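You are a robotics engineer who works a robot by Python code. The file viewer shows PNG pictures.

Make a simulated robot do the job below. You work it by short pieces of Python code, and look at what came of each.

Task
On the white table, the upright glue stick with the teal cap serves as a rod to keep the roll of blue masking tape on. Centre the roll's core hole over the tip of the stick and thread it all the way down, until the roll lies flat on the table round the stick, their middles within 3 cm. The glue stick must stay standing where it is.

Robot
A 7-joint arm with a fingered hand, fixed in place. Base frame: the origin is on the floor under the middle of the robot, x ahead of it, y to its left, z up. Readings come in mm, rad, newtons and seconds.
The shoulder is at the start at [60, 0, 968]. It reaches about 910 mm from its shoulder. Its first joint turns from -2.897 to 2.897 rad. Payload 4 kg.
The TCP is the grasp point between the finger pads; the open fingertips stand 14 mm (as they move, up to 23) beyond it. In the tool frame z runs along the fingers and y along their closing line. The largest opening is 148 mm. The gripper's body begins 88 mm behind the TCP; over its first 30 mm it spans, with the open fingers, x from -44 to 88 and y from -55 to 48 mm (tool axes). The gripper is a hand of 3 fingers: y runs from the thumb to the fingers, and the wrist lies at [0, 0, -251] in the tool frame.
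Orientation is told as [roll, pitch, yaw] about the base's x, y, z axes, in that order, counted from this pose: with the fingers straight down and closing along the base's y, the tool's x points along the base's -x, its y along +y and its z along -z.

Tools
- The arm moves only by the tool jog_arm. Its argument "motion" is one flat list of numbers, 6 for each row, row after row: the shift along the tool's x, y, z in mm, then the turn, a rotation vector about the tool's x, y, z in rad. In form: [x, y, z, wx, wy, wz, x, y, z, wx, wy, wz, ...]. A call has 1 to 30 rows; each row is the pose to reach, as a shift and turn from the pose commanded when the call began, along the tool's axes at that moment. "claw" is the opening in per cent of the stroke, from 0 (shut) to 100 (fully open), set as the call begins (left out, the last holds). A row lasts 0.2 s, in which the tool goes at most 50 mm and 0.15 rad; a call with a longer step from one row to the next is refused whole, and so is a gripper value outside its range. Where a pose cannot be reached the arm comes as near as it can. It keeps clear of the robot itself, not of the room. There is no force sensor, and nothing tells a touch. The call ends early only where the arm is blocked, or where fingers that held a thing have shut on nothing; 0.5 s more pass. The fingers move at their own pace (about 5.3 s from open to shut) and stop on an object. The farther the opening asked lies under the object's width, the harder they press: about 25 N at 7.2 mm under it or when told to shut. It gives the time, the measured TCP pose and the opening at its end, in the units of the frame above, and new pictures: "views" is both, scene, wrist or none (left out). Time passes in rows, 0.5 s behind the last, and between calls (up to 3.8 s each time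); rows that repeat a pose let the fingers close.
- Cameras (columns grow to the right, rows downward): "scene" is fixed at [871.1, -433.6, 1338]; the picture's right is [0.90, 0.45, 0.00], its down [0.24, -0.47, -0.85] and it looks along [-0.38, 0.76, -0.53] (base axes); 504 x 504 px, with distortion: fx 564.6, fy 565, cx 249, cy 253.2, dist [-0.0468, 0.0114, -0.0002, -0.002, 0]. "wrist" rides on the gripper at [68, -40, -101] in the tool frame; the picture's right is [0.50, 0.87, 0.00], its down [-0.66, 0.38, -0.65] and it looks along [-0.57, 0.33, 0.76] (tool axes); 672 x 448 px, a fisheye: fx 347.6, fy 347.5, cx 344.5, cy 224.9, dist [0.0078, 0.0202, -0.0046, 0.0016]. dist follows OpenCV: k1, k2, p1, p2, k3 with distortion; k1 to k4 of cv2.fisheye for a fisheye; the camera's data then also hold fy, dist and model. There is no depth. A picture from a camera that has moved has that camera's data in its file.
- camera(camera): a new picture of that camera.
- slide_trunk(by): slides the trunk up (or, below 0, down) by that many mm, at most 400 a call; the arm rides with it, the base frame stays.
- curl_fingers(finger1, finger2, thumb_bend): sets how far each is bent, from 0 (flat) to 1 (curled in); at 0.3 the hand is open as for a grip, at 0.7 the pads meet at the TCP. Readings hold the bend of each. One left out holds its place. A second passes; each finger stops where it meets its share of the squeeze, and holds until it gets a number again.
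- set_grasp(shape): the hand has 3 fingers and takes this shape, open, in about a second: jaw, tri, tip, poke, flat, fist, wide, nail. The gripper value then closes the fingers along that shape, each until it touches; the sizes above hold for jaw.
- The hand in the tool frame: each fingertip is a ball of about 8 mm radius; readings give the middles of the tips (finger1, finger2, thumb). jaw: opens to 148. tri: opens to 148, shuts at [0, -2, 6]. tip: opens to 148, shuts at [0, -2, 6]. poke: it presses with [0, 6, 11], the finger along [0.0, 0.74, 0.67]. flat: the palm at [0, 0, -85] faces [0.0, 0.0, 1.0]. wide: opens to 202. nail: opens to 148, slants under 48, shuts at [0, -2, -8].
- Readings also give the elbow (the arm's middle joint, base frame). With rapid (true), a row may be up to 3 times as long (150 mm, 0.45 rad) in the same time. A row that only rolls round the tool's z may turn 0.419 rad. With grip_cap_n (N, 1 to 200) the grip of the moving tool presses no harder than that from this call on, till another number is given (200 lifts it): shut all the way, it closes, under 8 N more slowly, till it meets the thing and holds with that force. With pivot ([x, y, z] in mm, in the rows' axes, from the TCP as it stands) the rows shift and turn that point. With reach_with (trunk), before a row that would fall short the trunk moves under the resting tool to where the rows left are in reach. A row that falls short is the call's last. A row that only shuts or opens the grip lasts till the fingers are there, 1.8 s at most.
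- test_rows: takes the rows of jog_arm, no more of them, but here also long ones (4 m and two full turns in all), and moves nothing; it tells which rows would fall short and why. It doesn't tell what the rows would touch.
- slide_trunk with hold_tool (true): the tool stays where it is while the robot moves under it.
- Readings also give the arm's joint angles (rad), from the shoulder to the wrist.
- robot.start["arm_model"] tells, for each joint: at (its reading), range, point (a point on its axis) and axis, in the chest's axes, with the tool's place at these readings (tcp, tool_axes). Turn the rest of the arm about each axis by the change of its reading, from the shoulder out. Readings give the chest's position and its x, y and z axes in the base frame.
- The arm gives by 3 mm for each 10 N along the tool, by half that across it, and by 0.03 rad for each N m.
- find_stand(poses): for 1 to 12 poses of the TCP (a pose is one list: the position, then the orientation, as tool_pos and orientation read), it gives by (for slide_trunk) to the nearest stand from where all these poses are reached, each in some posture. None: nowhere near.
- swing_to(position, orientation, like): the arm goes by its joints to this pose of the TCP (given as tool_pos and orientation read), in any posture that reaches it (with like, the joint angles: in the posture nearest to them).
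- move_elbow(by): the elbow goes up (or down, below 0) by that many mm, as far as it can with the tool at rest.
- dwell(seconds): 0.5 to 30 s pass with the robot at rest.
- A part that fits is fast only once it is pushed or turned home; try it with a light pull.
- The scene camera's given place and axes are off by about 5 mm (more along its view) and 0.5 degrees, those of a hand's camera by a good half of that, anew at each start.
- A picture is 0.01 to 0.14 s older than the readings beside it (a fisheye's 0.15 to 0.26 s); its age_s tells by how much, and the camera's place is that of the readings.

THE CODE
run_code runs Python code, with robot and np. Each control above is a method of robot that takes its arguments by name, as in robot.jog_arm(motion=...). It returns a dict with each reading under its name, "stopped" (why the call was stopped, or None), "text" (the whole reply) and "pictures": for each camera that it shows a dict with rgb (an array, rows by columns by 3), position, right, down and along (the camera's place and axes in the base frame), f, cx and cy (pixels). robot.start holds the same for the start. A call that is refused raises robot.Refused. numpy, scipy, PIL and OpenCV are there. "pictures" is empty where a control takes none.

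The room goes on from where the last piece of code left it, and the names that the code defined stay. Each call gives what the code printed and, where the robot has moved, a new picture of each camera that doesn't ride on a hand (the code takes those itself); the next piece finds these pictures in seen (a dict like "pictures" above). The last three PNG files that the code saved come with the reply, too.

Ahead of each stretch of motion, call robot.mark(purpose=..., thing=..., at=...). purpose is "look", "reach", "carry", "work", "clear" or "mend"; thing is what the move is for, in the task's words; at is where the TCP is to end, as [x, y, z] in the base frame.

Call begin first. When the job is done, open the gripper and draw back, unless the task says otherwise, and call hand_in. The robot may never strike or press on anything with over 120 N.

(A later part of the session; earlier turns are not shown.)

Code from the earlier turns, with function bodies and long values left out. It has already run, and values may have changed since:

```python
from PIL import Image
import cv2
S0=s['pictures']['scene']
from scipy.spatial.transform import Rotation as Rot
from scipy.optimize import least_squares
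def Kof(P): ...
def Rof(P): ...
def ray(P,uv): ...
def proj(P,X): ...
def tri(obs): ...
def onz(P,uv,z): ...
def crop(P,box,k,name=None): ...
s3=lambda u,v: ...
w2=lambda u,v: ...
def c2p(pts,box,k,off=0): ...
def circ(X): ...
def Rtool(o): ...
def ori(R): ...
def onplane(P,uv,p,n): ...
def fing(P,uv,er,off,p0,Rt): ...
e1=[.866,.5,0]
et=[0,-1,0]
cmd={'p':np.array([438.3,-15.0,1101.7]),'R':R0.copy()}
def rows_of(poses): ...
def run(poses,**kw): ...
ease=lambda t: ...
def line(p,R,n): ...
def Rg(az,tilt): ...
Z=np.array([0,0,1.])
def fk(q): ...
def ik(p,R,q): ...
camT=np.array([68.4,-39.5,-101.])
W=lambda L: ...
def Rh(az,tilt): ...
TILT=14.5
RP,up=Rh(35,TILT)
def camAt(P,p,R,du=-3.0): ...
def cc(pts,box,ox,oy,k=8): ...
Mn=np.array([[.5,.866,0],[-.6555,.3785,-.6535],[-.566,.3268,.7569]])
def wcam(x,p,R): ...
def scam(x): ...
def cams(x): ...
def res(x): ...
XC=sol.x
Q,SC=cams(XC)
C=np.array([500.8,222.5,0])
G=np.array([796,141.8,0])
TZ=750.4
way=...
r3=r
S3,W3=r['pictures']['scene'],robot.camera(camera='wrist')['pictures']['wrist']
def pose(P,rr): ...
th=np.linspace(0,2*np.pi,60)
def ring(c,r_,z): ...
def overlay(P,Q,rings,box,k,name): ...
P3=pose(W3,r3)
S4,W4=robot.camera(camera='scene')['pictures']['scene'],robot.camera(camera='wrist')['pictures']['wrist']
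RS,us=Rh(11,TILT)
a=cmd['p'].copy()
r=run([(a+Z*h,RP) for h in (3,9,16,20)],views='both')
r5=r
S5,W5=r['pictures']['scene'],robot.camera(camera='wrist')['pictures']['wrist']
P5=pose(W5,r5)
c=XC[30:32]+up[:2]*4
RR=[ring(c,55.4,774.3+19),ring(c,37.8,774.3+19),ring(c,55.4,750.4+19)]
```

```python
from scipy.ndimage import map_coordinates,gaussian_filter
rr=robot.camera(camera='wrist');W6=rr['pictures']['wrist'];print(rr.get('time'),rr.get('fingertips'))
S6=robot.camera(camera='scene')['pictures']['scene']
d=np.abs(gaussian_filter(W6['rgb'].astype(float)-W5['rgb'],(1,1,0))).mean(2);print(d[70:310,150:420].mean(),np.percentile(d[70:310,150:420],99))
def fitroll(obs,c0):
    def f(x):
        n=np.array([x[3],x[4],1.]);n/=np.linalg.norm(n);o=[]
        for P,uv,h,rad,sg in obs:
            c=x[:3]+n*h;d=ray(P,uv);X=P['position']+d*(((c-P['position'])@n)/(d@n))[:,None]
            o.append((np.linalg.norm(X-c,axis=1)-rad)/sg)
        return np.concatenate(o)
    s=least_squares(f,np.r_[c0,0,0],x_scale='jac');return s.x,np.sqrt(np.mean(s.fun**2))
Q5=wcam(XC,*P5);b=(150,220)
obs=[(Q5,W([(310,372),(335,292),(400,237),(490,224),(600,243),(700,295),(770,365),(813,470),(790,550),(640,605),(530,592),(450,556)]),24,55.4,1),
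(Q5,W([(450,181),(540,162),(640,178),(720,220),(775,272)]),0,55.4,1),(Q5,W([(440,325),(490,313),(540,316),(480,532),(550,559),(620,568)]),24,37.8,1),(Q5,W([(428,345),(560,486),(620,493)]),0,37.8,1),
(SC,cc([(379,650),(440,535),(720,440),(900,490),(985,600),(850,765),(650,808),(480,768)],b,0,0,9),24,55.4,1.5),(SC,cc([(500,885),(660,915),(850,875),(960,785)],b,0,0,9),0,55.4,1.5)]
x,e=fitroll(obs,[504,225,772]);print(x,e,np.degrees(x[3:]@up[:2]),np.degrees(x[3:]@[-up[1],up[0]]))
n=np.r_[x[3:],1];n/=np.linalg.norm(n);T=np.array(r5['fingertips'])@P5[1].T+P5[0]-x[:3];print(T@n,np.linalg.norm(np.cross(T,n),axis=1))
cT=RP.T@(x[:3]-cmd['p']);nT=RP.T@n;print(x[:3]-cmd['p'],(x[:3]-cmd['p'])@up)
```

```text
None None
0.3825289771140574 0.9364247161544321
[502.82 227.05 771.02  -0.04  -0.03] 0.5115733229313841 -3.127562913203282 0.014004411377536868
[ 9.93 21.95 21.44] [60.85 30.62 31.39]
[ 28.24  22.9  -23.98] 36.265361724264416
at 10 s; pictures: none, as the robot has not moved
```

```python
r=robot.slide_trunk(by=100);print(r['text']);cmd['p']=cmd['p']+Z*100
W7=robot.camera(camera='wrist')['pictures']['wrist']
def blue(P):
    a=P['rgb'].astype(float);return (a[...,2]>1.45*a[...,1])&(a[...,2]>45)
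m5,m7=blue(W5)[60:320,140:430],blue(W7)[60:320,140:430];iou=(m5&m7).sum()/(m5|m7).sum();print('iou',iou)
path=line(G-us*41+Z*893,RS,15)
t=robot.test_rows(motion=rows_of(path))['text'];print(t)
if iou>.85 and t.startswith('every') and abs(r['tool_pos'][2]-895)<4:
    r=run(path,views='both')
r8=r;S8,W8=robot.camera(camera='scene')['pictures']['scene'],robot.camera(camera='wrist')['pictures']['wrist']
def held(p,R):
    c=p+R@cT;n=R@nT;a=np.cross(n,[0,1,0]);a/=np.linalg.norm(a);b=np.cross(n,a)
    return [c+n*h+rad*(np.outer(np.cos(th),a)+np.outer(np.sin(th),b)) for h,rad in ((24,55.4),(24,37.8),(0,55.4))]
P8=pose(W8,r8);ST=[ring(G,12,750.4)[::4],ring(G,12,843)[::4]]
overlay(W8,wcam(XC,*P8),held(*P8)+ST,(0,0,672,448),2,'w.png');overlay(S8,SC,held(*P8)+ST,(280,220,480,420),6,'s.png')
```

```text
time: 12.1
tool_pos: [474.7, 203.1, 895.8]
orientation: [-0.13, -0.219, 1.153]
finger_gap: 15.0
shape: fingers
bend: [0.61, 0.68, 0.68]
fingertips: [[18.9, 10.1, 10.2], [-10.7, 7.7, 5.5], [0.2, -12.3, 6.7]]
joint angles: [-0.077, 0.431, 0.421, 2.049, -0.295, 0.457, -2.019]
elbow: [229.3, 24.9, 1362.3]
trunk travel left (down, up): [-503.0, 87.0]
chest position: [-0.8, 0.2, 1067.7]
chest axes: [[1.0, 0.0, 0.0], [0.0, 1.0, -0.0001], [0.0, 0.0001, 1.0]]
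iou 0.20436327576233368
every row is in reach
fingertips at the last pose, as now bent (base frame): [[738.0, 130.0, 878.0], [762.0, 147.0, 889.0], [766.0, 123.0, 889.0]]
at 13 s; pictures: scene, w.png, s.png
```

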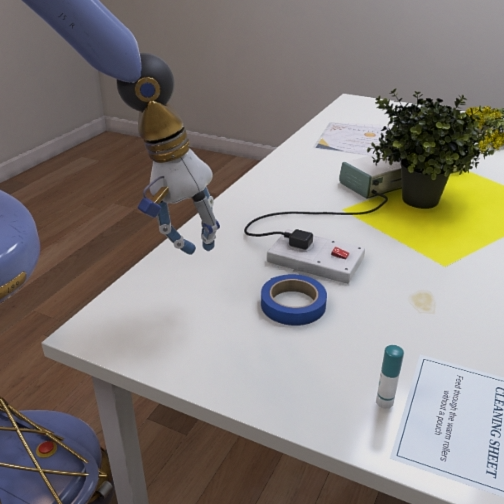

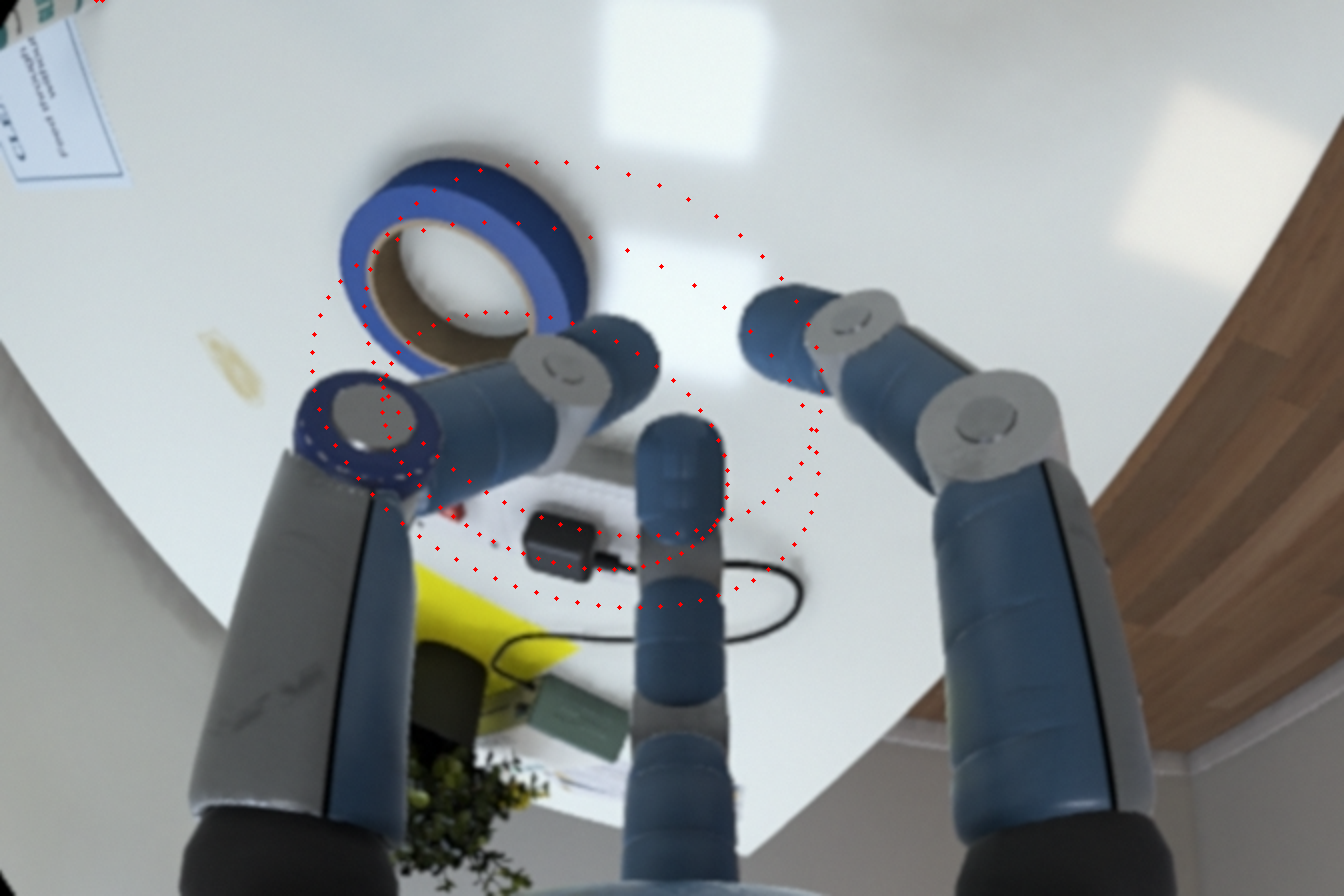

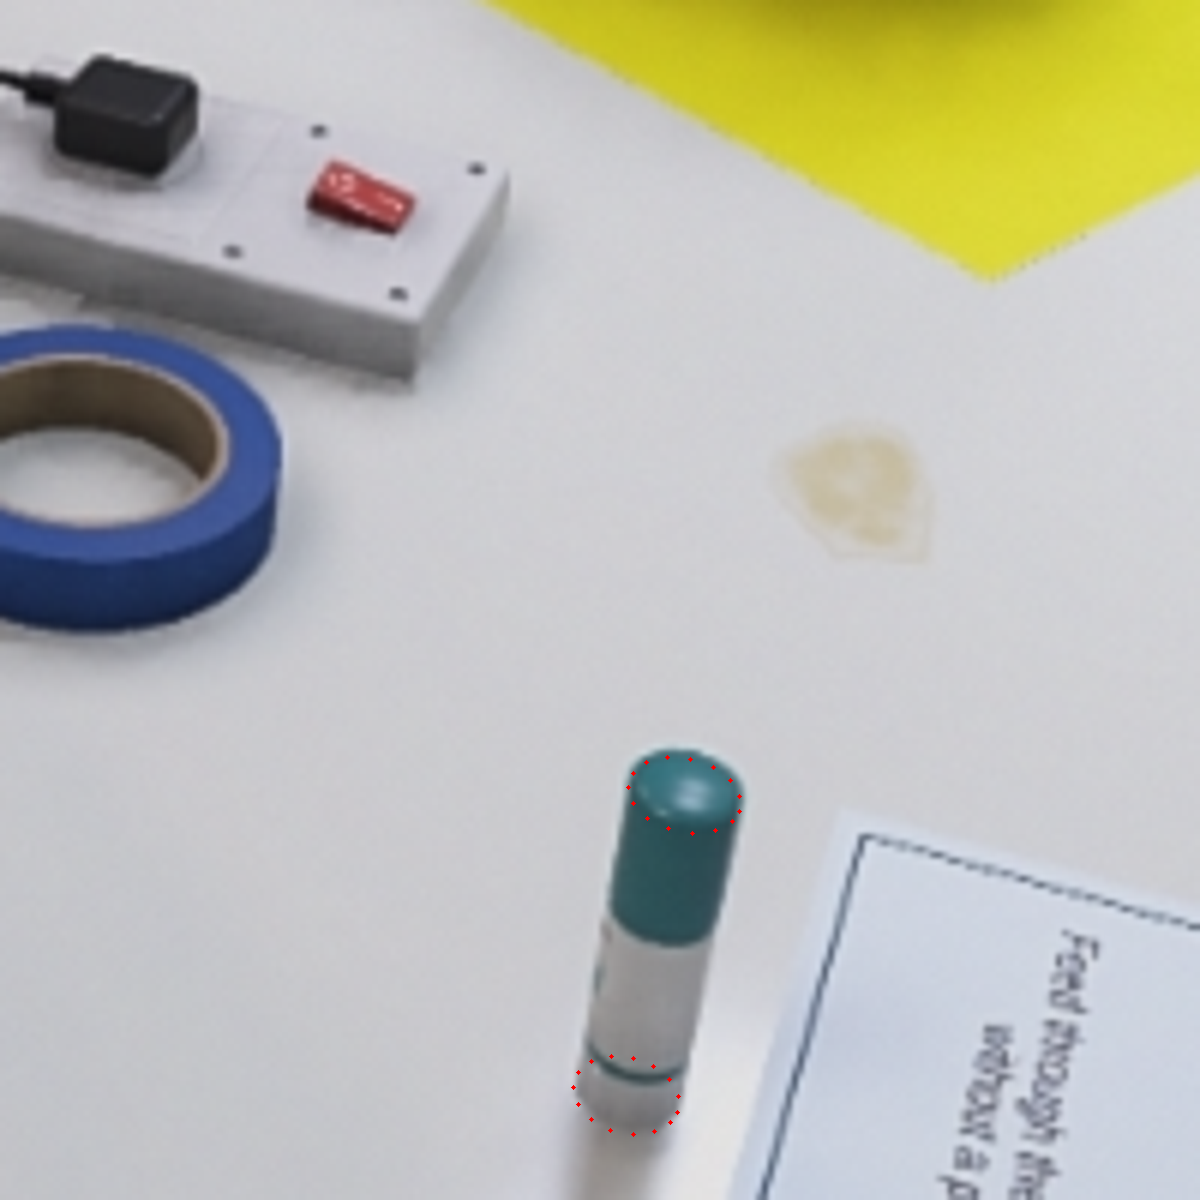

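```python
Image.fromarray(W7['rgb']).save('w.png')
a=gaussian_filter(S8['rgb'].astype(float),(.7,.7,0));b_=gaussian_filter(S0['rgb'].astype(float),(.7,.7,0));a*=np.median(b_[350:420,200:350])/np.median(a[350:420,200:350])
Image.fromarray(np.clip(np.abs(a-b_)*4,0,255).astype('uint8')).resize((1008,1008)).save('a.png')
Q8=wcam(XC,*P8)
wo8=W([(340,262),(362,206),(420,185),(490,204),(545,255),(570,310),(360,325),(400,368)]);wb8=W([(450,158),(510,175),(560,222),(587,290)])
print(circ(onz(Q8,wo8,774.3)),circ(onz(Q8,wb8,750.4)))
H=wcam(XC,np.zeros(3),np.eye(3));O=np.zeros(3);I=np.eye(3)
for nm,e,pip,dip in [('f1 .3',e1,(1175,395),(1125,235)),('f1 claw',e1,(1114,395),(965,283)),('f1 .58 W4',e1,(1031,408),(895,303)),('f1 .58 W5',e1,(1006,412),(880,304)),('f1 .61',e1,(987,418),(852,319)),('th .675',et,(374,415),(562,365))]:
    print(nm,fing(H,w2(*pip),e,10,O,I),fing(H,w2(*dip),e,9,O,I))
c=circ(onz(Q8,wo8,774.3))[0]
overlay(S8,SC,[ring(c,55.4,774.3),ring(c,37.8,774.3),ring(c,55.4,750.4)],(240,210,380,350),8,'s.png')
```

```text
(array([597.5, 293.5]), np.float64(57.1), array([-0.8, -0.4,  0.3,  1. , -0.2, -0.8,  0.2,  0.6])) (array([599.9, 292.6]), np.float64(56.8), array([-0.2,  0.5, -0.5,  0.2]))
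f1 .3 (np.float64(64.7), np.float64(-48.5)) (np.float64(76.0), np.float64(-17.2))
f1 claw (np.float64(59.0), np.float64(-44.9)) (np.float64(52.1), np.float64(-12.3))
f1 .58 W4 (np.float64(50.2), np.float64(-41.7)) (np.float64(41.6), np.float64(-9.7))
f1 .58 W5 (np.float64(47.5), np.float64(-40.7)) (np.float64(39.5), np.float64(-8.2))
f1 .61 (np.float64(45.3), np.float64(-40.4)) (np.float64(34.7), np.float64(-8.9))
th .675 (np.float64(45.0), np.float64(-39.8)) (np.float64(24.8), np.float64(-14.2))
at 13 s; pictures: w.png, a.png, s.png
```

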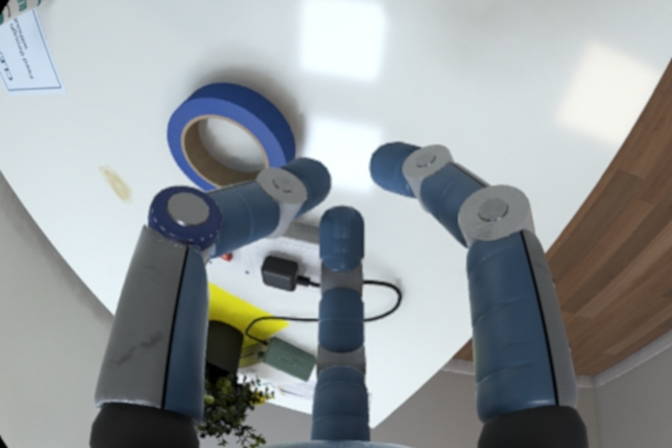

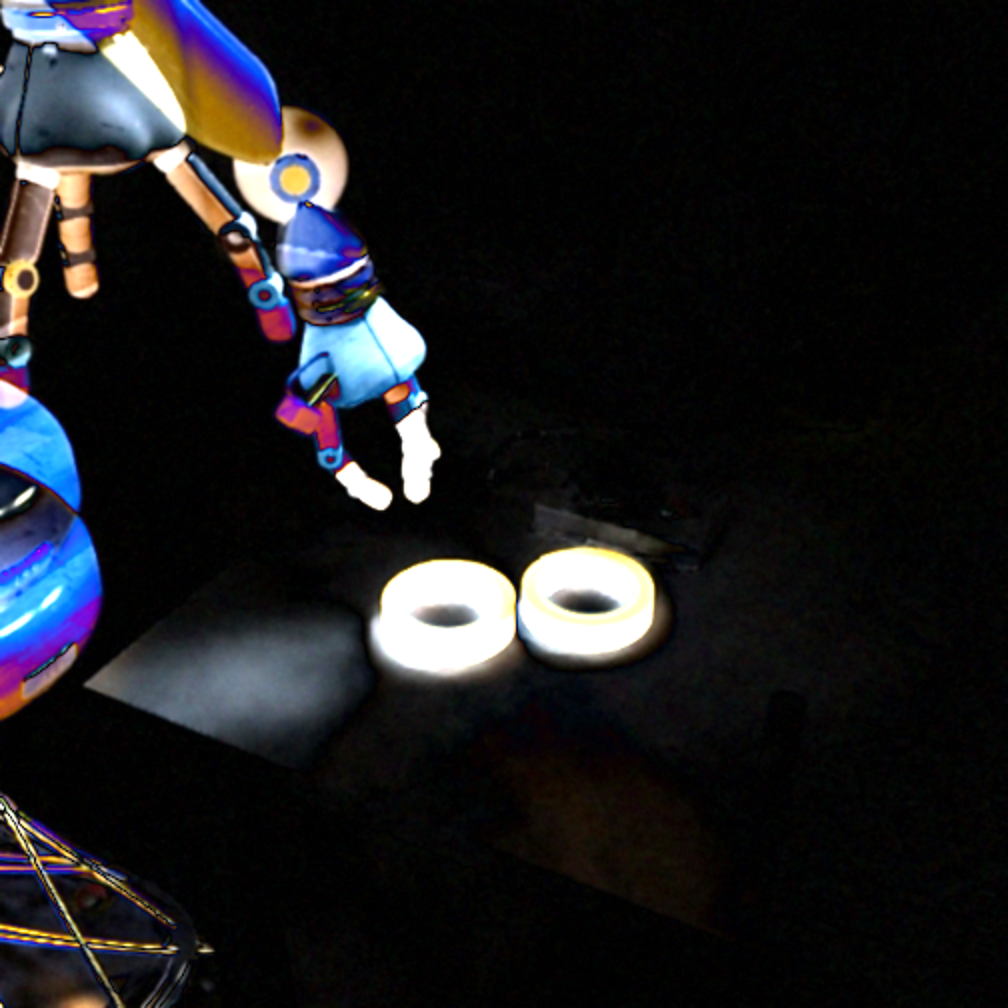

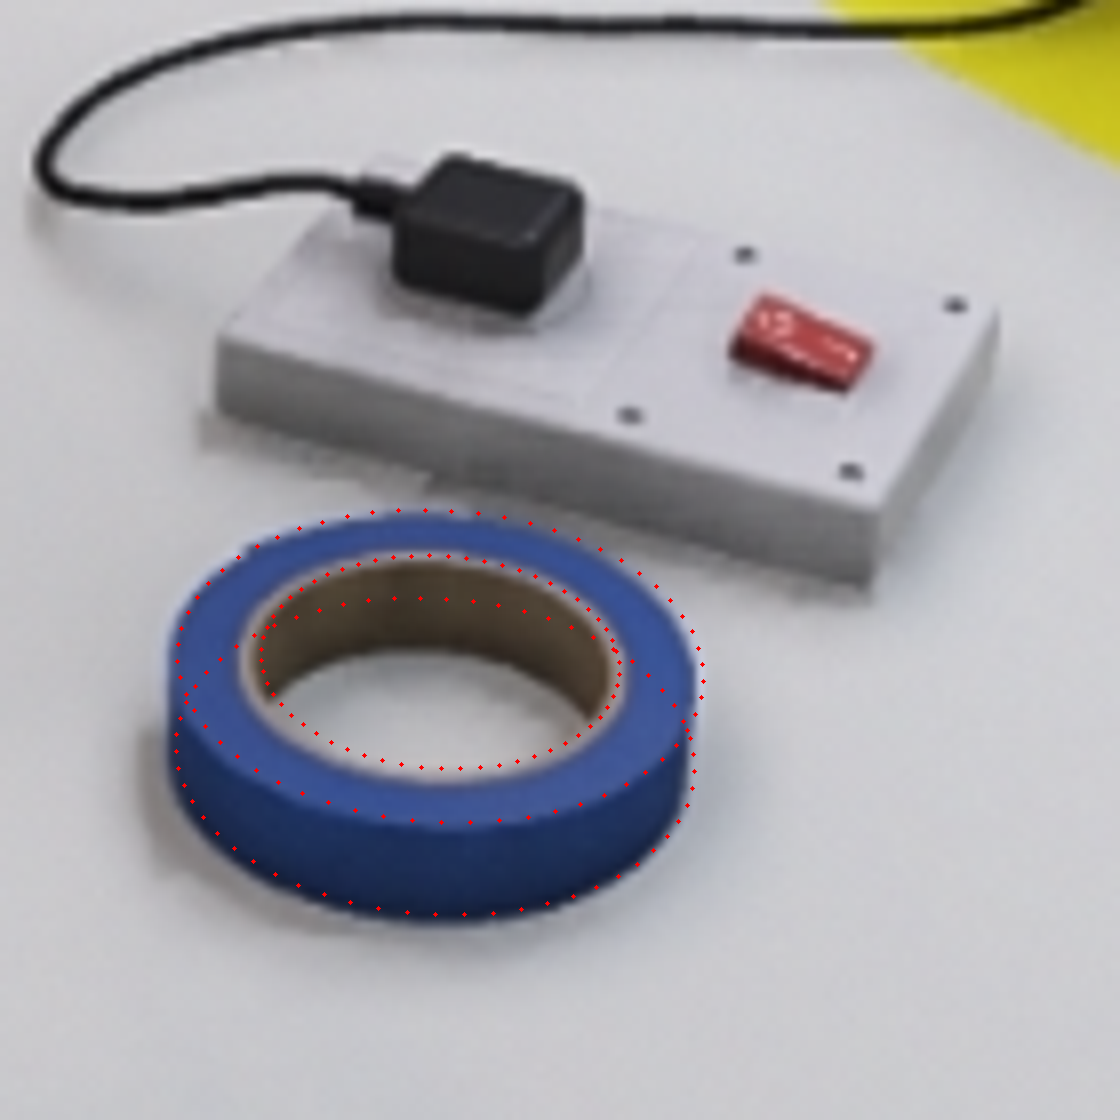

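```python
C=np.array([596.5,292,0]);RG,u=Rg(-5,17)
robot.mark(purpose='mend',thing='roll of blue masking tape',at=[float(x) for x in C-u*59+Z*768])
t=robot.test_rows(motion=rows_of([(C-u*63+Z*797,RG),(C-u*59+Z*768,RG),(C-u*59+Z*880,RG),(G-u*68+Z*885,RG),(G-u*64+Z*768,RG)]))['text'];print(t)
assert t.startswith('every')
r=robot.curl_fingers(finger1=0.675,thumb_bend=0.53);print(r['bend'],r['fingertips'])
r=run(line(C-u*63+Z*797,RG,9),views='both');r9=r
S9,W9=r['pictures']['scene'],robot.camera(camera='wrist')['pictures']['wrist']
P9=pose(W9,r9);print(P9[0]-cmd['p'],np.array(r['fingertips'])@P9[1].T+P9[0])
RR=[ring(C,55.4,774.3),ring(C,37.8,774.3),ring(C,55.4,750.4)]
overlay(W9,wcam(XC,*P9),RR,(0,0,672,448),2,'w.png');overlay(S9,SC,RR,(210,200,350,340),8,'s.png')
```

```text
every row is in reach
fingertips at the last pose, as now bent (base frame): [[723.0, 129.0, 756.0], [729.0, 159.0, 761.0], [748.0, 146.0, 767.0]]
[0.67, 0.67, 0.53] [[12.4, 6.5, 6.3], [-11.9, 6.8, 6.1], [0.9, -39.0, 6.3]]
time: 16.1
tool_pos: [534.8, 296.9, 796.8]
orientation: [-0.295, 0.002, 1.484]
finger_gap: 32.5
shape: fingers
bend: [0.67, 0.67, 0.53]
fingertips: [[12.6, 6.2, 6.2], [-11.9, 6.8, 6.1], [0.9, -39.0, 6.3]]
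joint angles: [-0.52, 0.843, 0.18, 1.634, -0.667, 0.543, -1.876]
elbow: [298.9, 141.1, 1270.0]
joints allow a turn about the tool's z of: [6.109, -1.396]
trunk travel left (down, up): [-503.0, 87.0]
chest position: [-0.8, 0.3, 1067.7]
chest axes: [[1.0, 0.0, 0.0], [0.0, 1.0, -0.0002], [0.0, 0.0002, 1.0]]
[ 0.79 -0.34  0.25] [[529.33 284.95 789.53]
 [530.85 309.41 789.42]
 [573.45 292.88 802.58]]
at 16 s; pictures: scene, w.png, s.png
```

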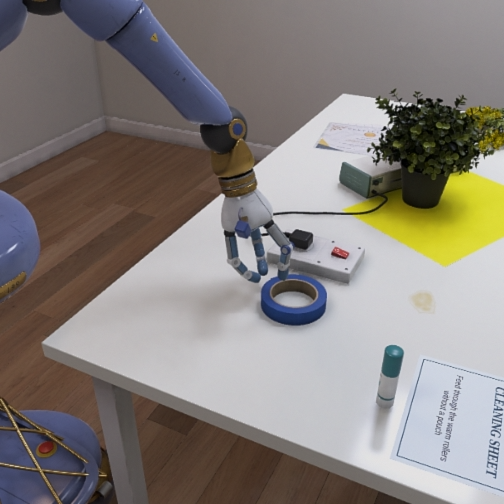

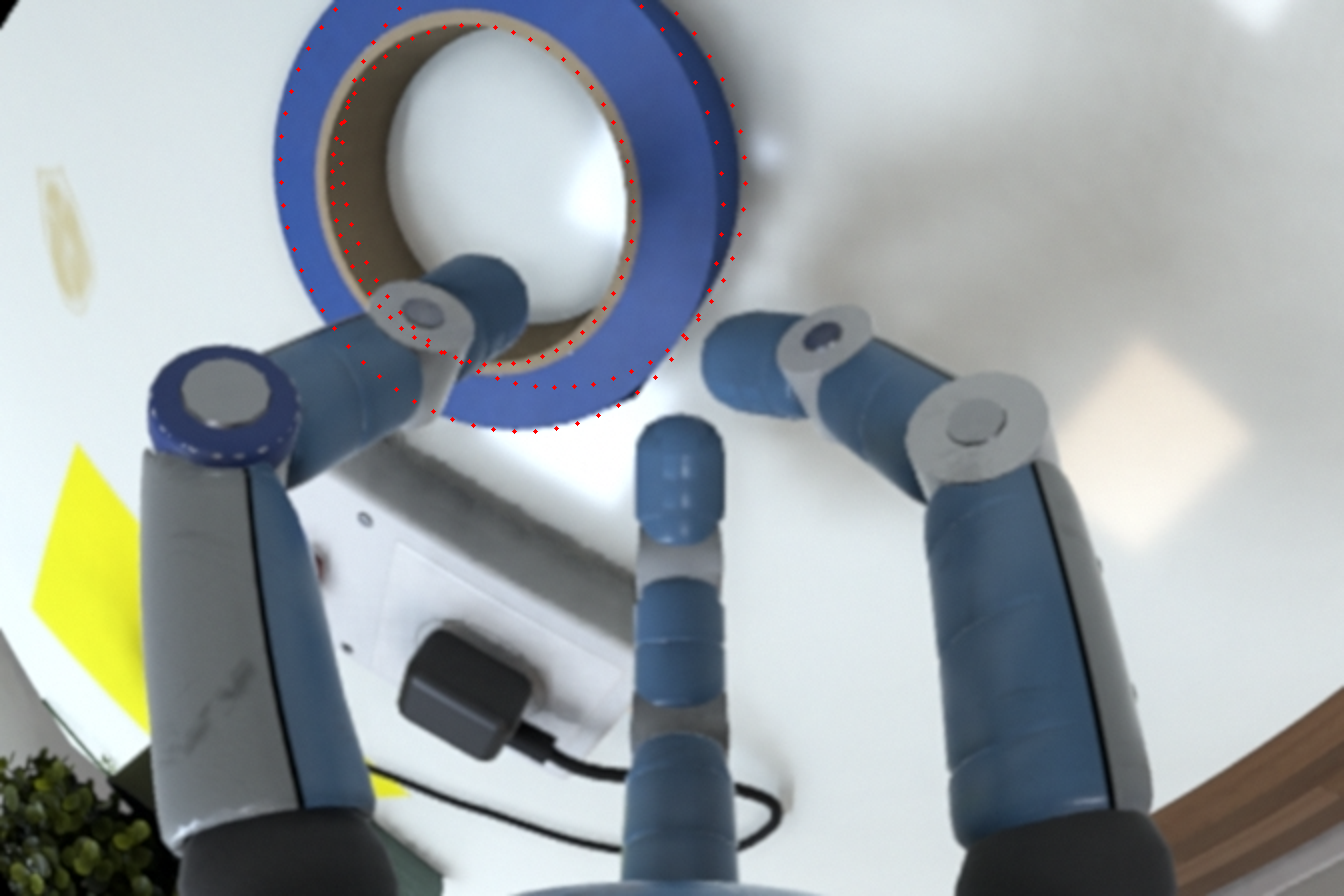

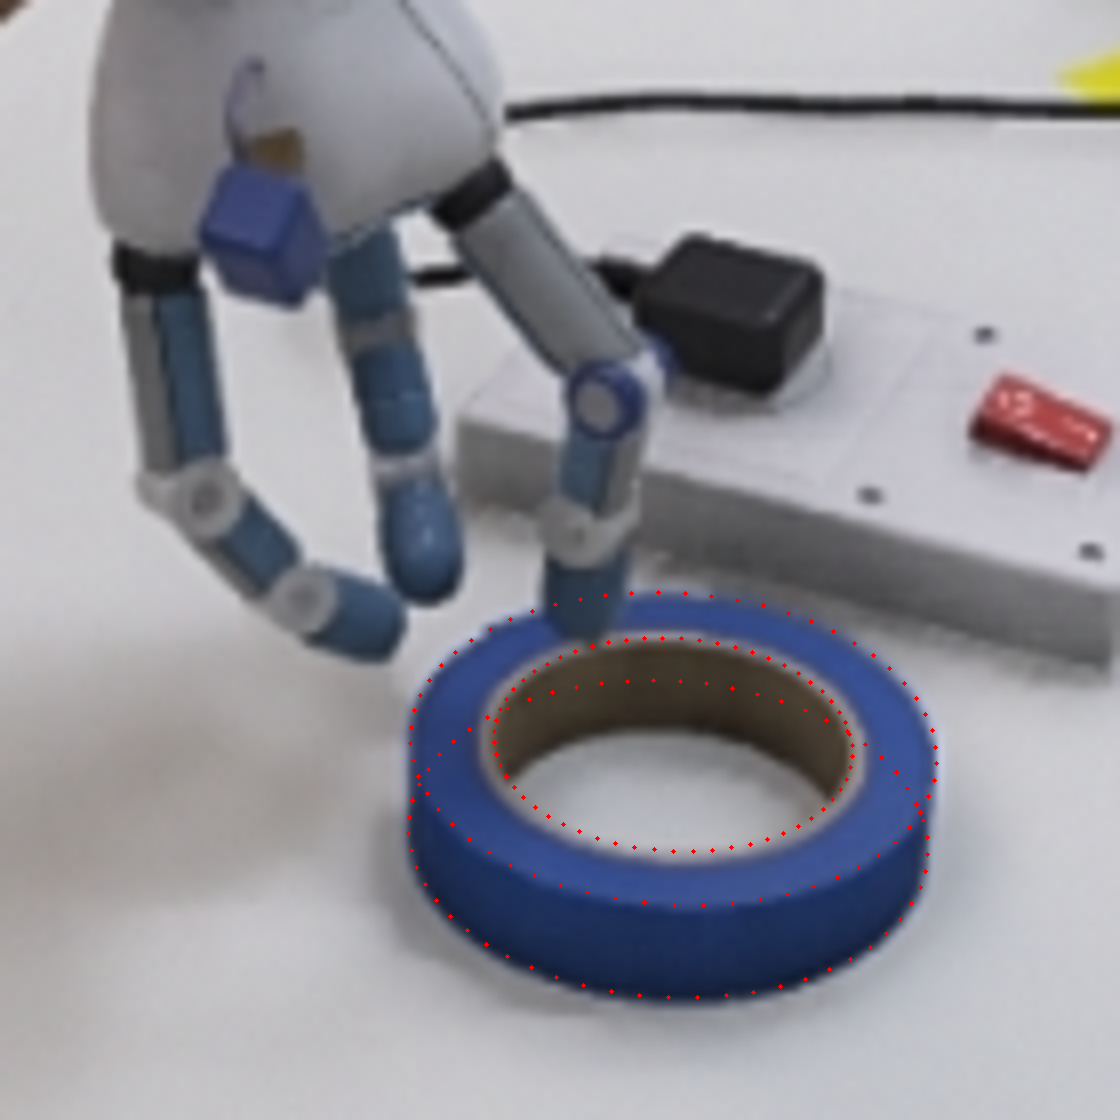

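```python
way=[(C-u*62.7+Z*793,RG),(C-u*62.3+Z*786,RG),(C-u*62+Z*778,RG),(C-u*61+Z*772,RG),(C-u*59.5+Z*768.5,RG),(C-u*58.5+Z*767.6,RG)]
r=run(way)
r=robot.curl_fingers(thumb_bend=0.7);print(r['text']);r10=r
S10,W10=robot.camera(camera='scene')['pictures']['scene'],robot.camera(camera='wrist')['pictures']['wrist']
P10=pose(W10,r10);T=np.array(r['fingertips'])@P10[1].T+P10[0];print(P10[0]-cmd['p'],T[:,2]-TZ,np.linalg.norm(T[:,:2]-C[:2],axis=1))
overlay(W10,wcam(XC,*P10),RR,(0,0,672,448),2,'w.png');overlay(S10,SC,RR,(210,200,350,340),8,'s.png')
```

```text
time: 17.5
tool_pos: [538.2, 298.0, 767.6]
orientation: [-0.295, 0.002, 1.484]
finger_gap: 32.5
shape: fingers
bend: [0.67, 0.67, 0.53]
fingertips: [[12.6, 6.2, 6.2], [-11.9, 6.8, 6.1], [0.9, -39.0, 6.3]]
joint angles: [-0.536, 0.908, 0.152, 1.611, -0.693, 0.497, -1.847]
elbow: [302.6, 151.6, 1248.5]
joints allow a turn about the tool's z of: [6.109, -1.396]
trunk travel left (down, up): [-503.0, 87.0]
chest position: [-0.6, 0.3, 1067.7]
chest axes: [[1.0, 0.0, -0.0002], [0.0, 1.0, -0.0002], [0.0002, 0.0002, 1.0]]
time: 18.7
tool_pos: [538.0, 297.3, 768.8]
orientation: [-0.297, 0.0, 1.485]
finger_gap: 16.6
shape: fingers
bend: [0.66, 0.67, 0.66]
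fingertips: [[11.8, 7.9, 5.7], [-12.3, 7.6, 6.0], [-0.5, -19.9, 9.3]]
joint angles: [-0.536, 0.906, 0.152, 1.613, -0.691, 0.497, -1.847]
elbow: [302.6, 151.6, 1248.5]
trunk travel left (down, up): [-503.0, 87.0]
chest position: [-0.7, 0.2, 1067.7]
chest axes: [[1.0, 0.0, 0.0], [0.0, 1.0, -0.0001], [0.0, 0.0001, 1.0]]
[-0.32  0.32  1.24] [10.68 10.47 15.36] [65.74 65.6  37.11]
at 19 s; pictures: scene, w.png, s.png
```

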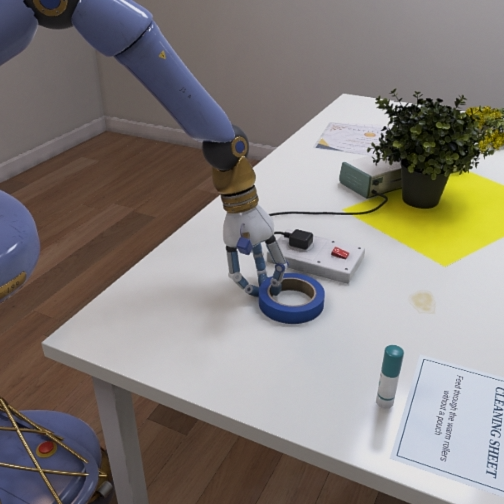

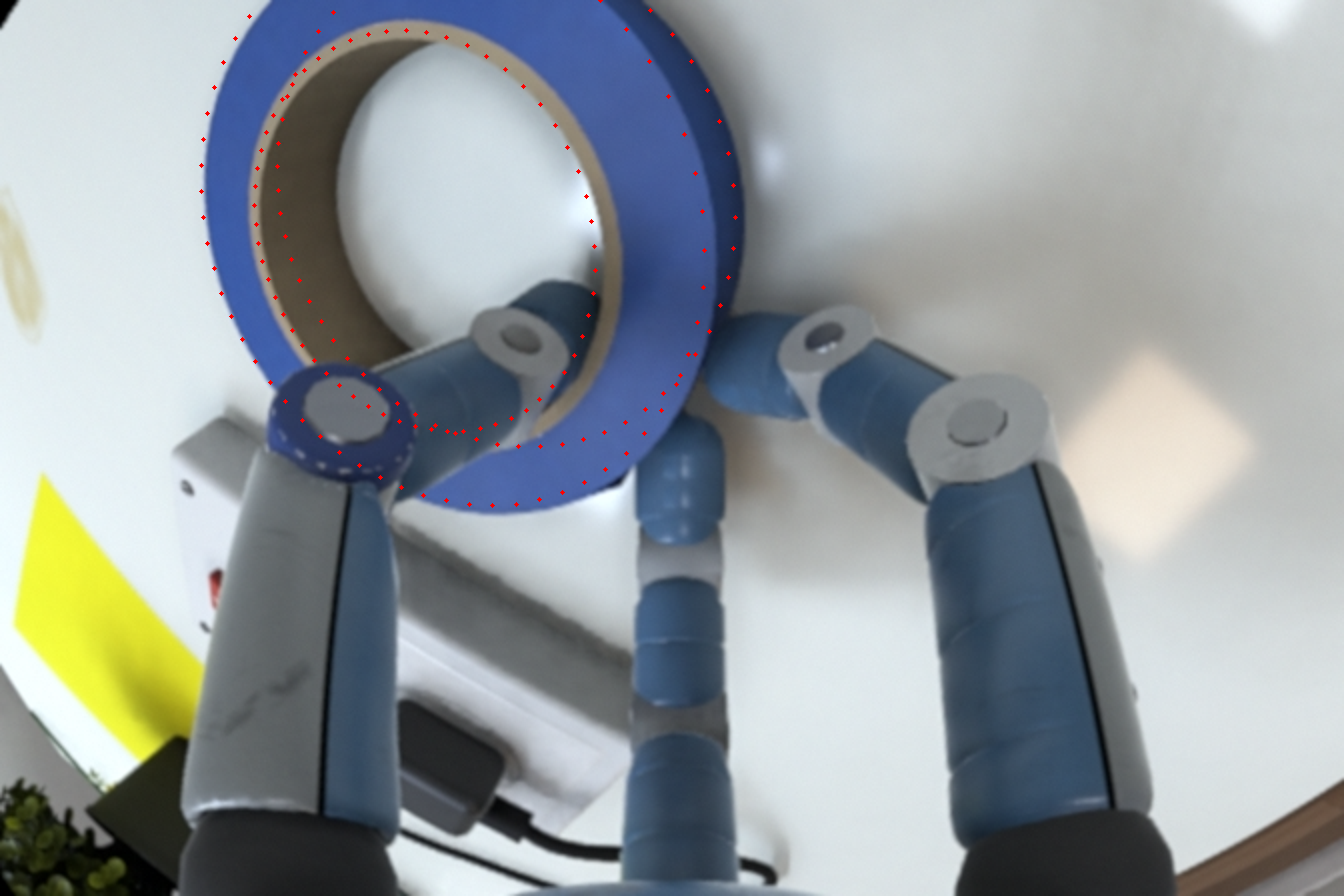

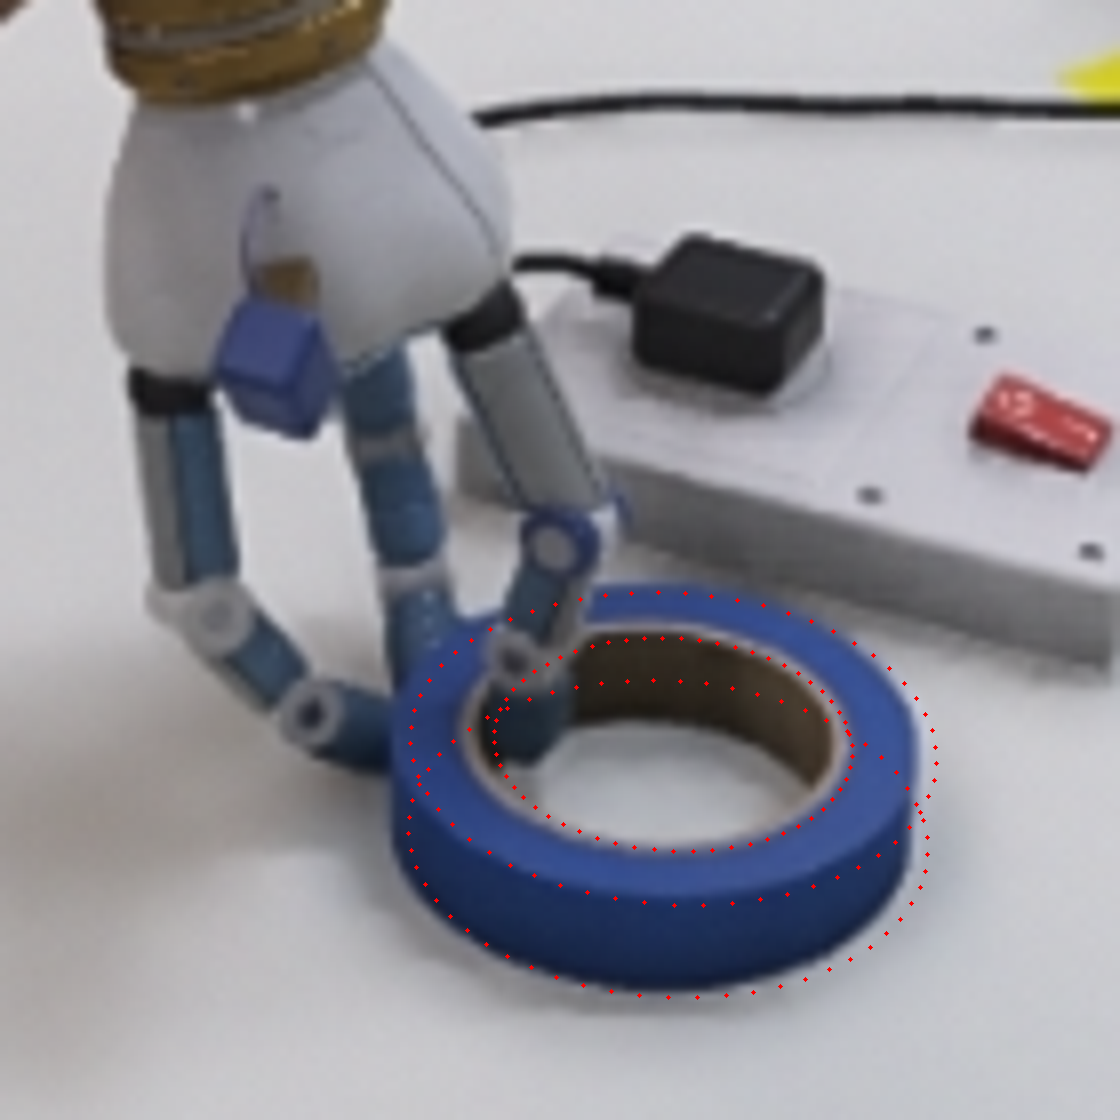

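```python
robot.mark(purpose='carry',thing='roll of blue masking tape',at=[float(x) for x in G-u*63+Z*768])
a=cmd['p'].copy()
r=run([(a+Z*h,RG) for h in (3,9,16,20)],views='both');r11=r
S11,W11=r['pictures']['scene'],robot.camera(camera='wrist')['pictures']['wrist']
P11=pose(W11,r11);c=C-u*4
RR=[ring(c,55.4,774.3+20),ring(c,37.8,774.3+20),ring(c,55.4,750.4+20)]
overlay(W11,wcam(XC,*P11),RR,(0,0,672,448),2,'w.png');overlay(S11,SC,RR,(210,200,350,340),8,'s.png')
```

```text
time: 20.0
tool_pos: [538.3, 297.8, 788.5]
orientation: [-0.295, 0.001, 1.484]
finger_gap: 14.7
shape: fingers
bend: [0.66, 0.66, 0.67]
fingertips: [[12.0, 10.0, 6.4], [-12.0, 9.0, 7.8], [-0.4, -18.1, 8.3]]
joint angles: [-0.515, 0.866, 0.178, 1.62, -0.677, 0.532, -1.873]
elbow: [302.9, 145.3, 1255.8]
joints allow a turn about the tool's z of: [6.109, -1.396]
trunk travel left (down, up): [-503.0, 87.0]
chest position: [-0.6, 0.2, 1067.6]
chest axes: [[1.0, 0.0, -0.0002], [0.0, 1.0, -0.0001], [0.0002, 0.0001, 1.0]]
at 20 s; pictures: scene, w.png, s.png
```

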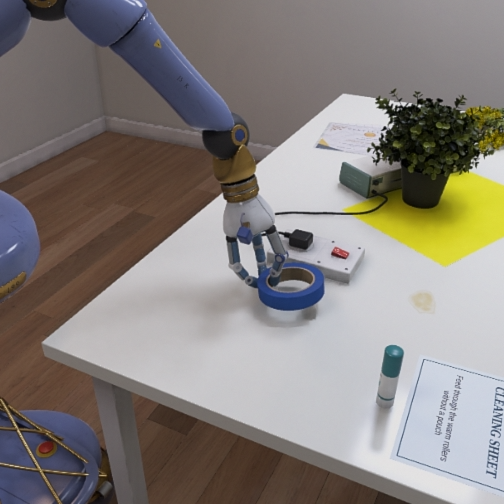

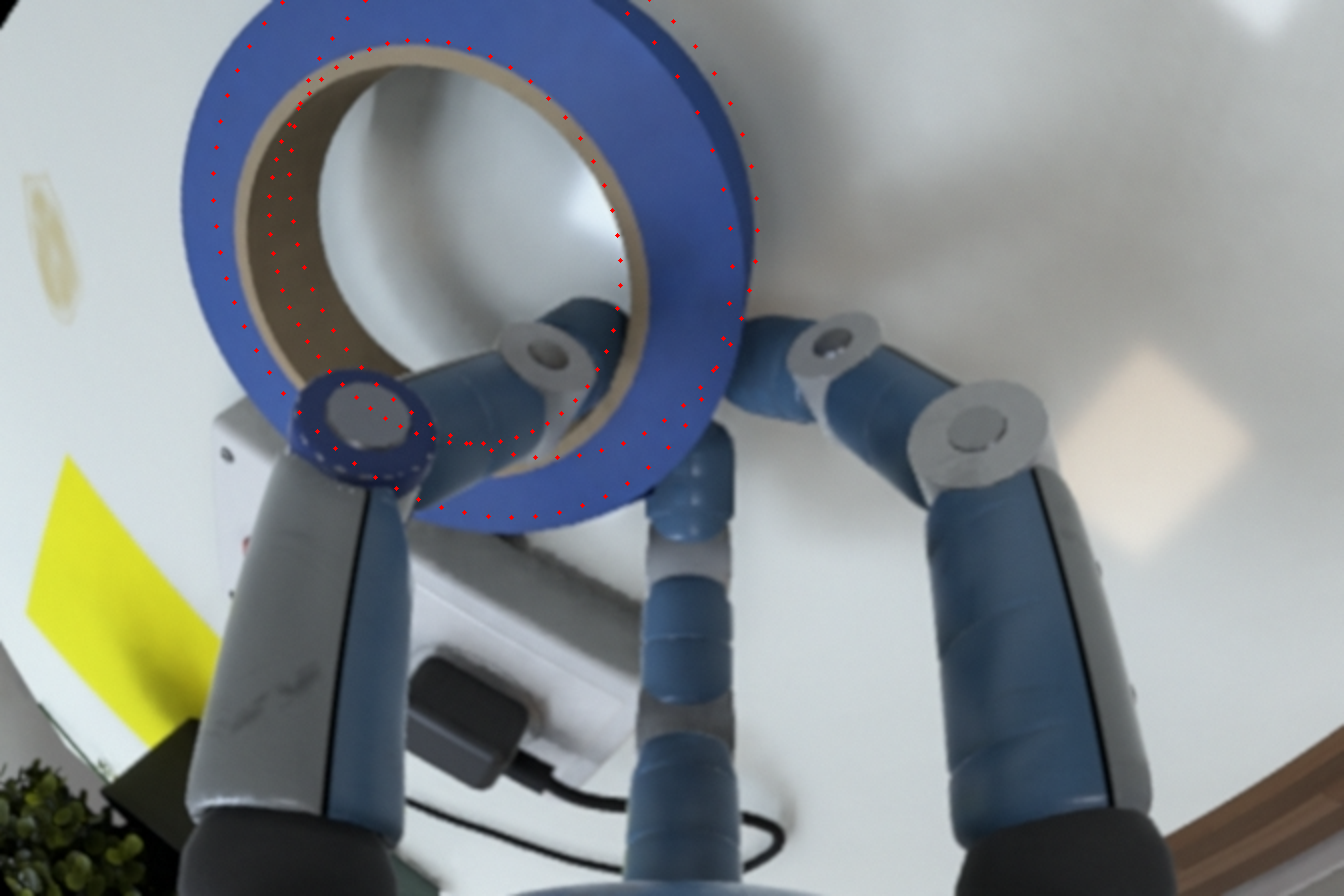

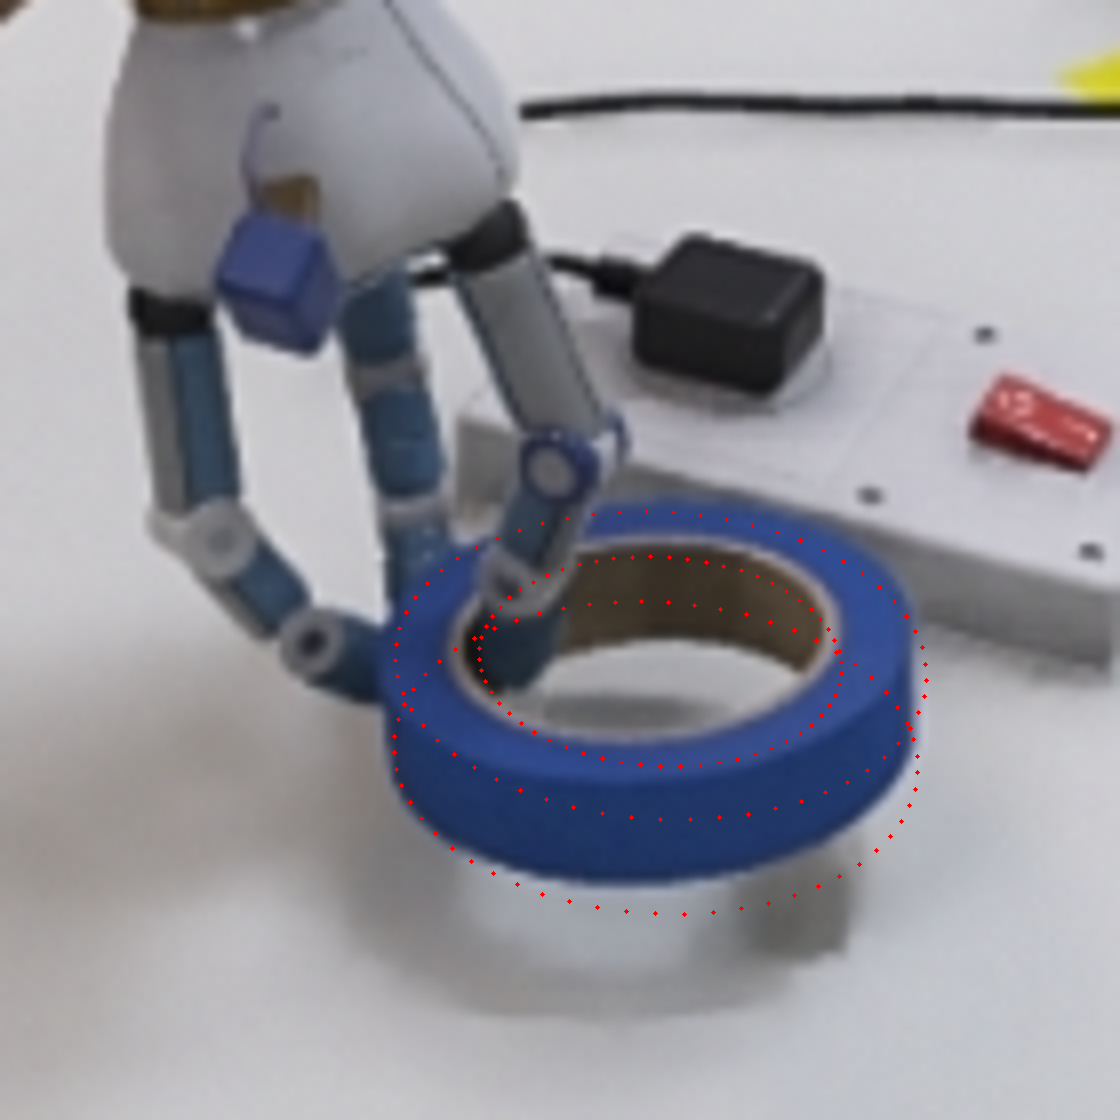

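```python
def rings_x(x,h,rad,N=120):
    n=np.r_[x[3:5],1];n/=np.linalg.norm(n);a=np.cross(n,[0,1,0]);a/=np.linalg.norm(a);b=np.cross(n,a);t=np.linspace(0,2*np.pi,N,endpoint=False)
    return x[:3]+n*h+rad*(np.outer(np.cos(t),a)+np.outer(np.sin(t),b))
def report(x,P,rr):
    global cT,nT
    n=np.r_[x[3:],1];n/=np.linalg.norm(n);T=np.array(rr['fingertips'])@P[1].T+P[0]-x[:3]
    cT=P[1].T@(x[:3]-P[0]);nT=P[1].T@n
    print('centre',x[:3],'far side up',-np.degrees(x[3:]@u[:2]),'left side up',-np.degrees(x[3:]@[-u[1],u[0]]),'tip h',T@n,'tip r',np.linalg.norm(np.cross(T,n),axis=1),'cT',cT,'nT',nT*57.3)
Q11=wcam(XC,*P11);b=(210,200)
wobs=[(W([(181,205),(200,105),(265,10),(200,330),(250,425),(500,532),(600,514),(690,450),(735,355),(741,240),(705,130),(640,48)]),24,55.4,1),
(W([(248,230),(270,145),(330,87),(415,65),(500,88),(580,160),(622,250),(270,330)]),24,37.8,1),(W([(319,205),(335,125),(335,290),(370,345)]),0,37.8,1),(W([(752,220),(725,120),(670,42)]),0,55.4,1)]
obs=[(Q11,)+o for o in wobs]+[(SC,cc([(381,655),(420,572),(680,494),(850,540),(914,625),(800,745),(620,778),(450,737)],b,0,0,8),24,55.4,1.5),(SC,cc([(470,848),(630,885),(800,853),(890,785)],b,0,0,8),0,55.4,1.5)]
x11,e=fitroll(obs,[592,292,775]);print(e);report(x11,P11,r11)
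x11w,e=fitroll(obs[:4],[592,292,775]);print(e);report(x11w,P11,r11)
print('thumb',fing(H,w2(368,414),et,10,O,I),fing(H,w2(547,353),et,9,O,I))
```

```text
1.040948257221632
centre [592.19 295.48 775.11] far side up 7.635778461951902 left side up 1.8678957400822542 tip h [12.98 10.99 15.27] tip r [61.71 59.73 32.11] cT [ -2.38 -47.28  28.52] nT [  1.84  -9.3  -56.51]
0.9629941171125771
centre [592.32 295.82 774.91] far side up 8.266368707038826 left side up 2.181062412210493 tip h [13.93 11.8  15.84] tip r [61.7  59.64 32.02] cT [ -2.73 -47.32  28.74] nT [  2.15  -8.68 -56.6 ]
thumb (np.float64(45.6), np.float64(-40.1)) (np.float64(27.5), np.float64(-12.9))
at 20 s; pictures: none, as the robot has not moved
```

```python
a=cmd['p'].copy();goal=G-u*60+Z*880
mid=a+(goal-a)*.45;mid[2]=826
r=run(line(mid,RG,9),views='both');r12=r
S12,W12=r['pictures']['scene'],robot.camera(camera='wrist')['pictures']['wrist']
P12=pose(W12,r12)
overlay(W12,wcam(XC,*P12),held(*P12)+ST,(0,0,672,448),2,'w.png');overlay(S12,SC,held(*P12)+ST,(250,220,450,420),6,'s.png')
```

```text
time: 22.1
tool_pos: [627.7, 228.8, 825.5]
orientation: [-0.293, 0.002, 1.484]
finger_gap: 15.0
shape: fingers
bend: [0.66, 0.66, 0.67]
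fingertips: [[12.0, 10.0, 6.4], [-12.0, 9.0, 7.8], [-0.4, -18.1, 8.3]]
joint angles: [-0.258, 0.902, 0.293, 1.419, -0.618, 0.668, -2.185]
elbow: [330.6, 83.6, 1250.1]
joints allow a turn about the tool's z of: [6.283, -1.047]
trunk travel left (down, up): [-503.0, 87.0]
chest position: [-0.6, 0.2, 1067.7]
chest axes: [[1.0, 0.0, -0.0002], [0.0, 1.0, -0.0001], [0.0002, 0.0001, 1.0]]
at 22 s; pictures: scene, w.png, s.png
```

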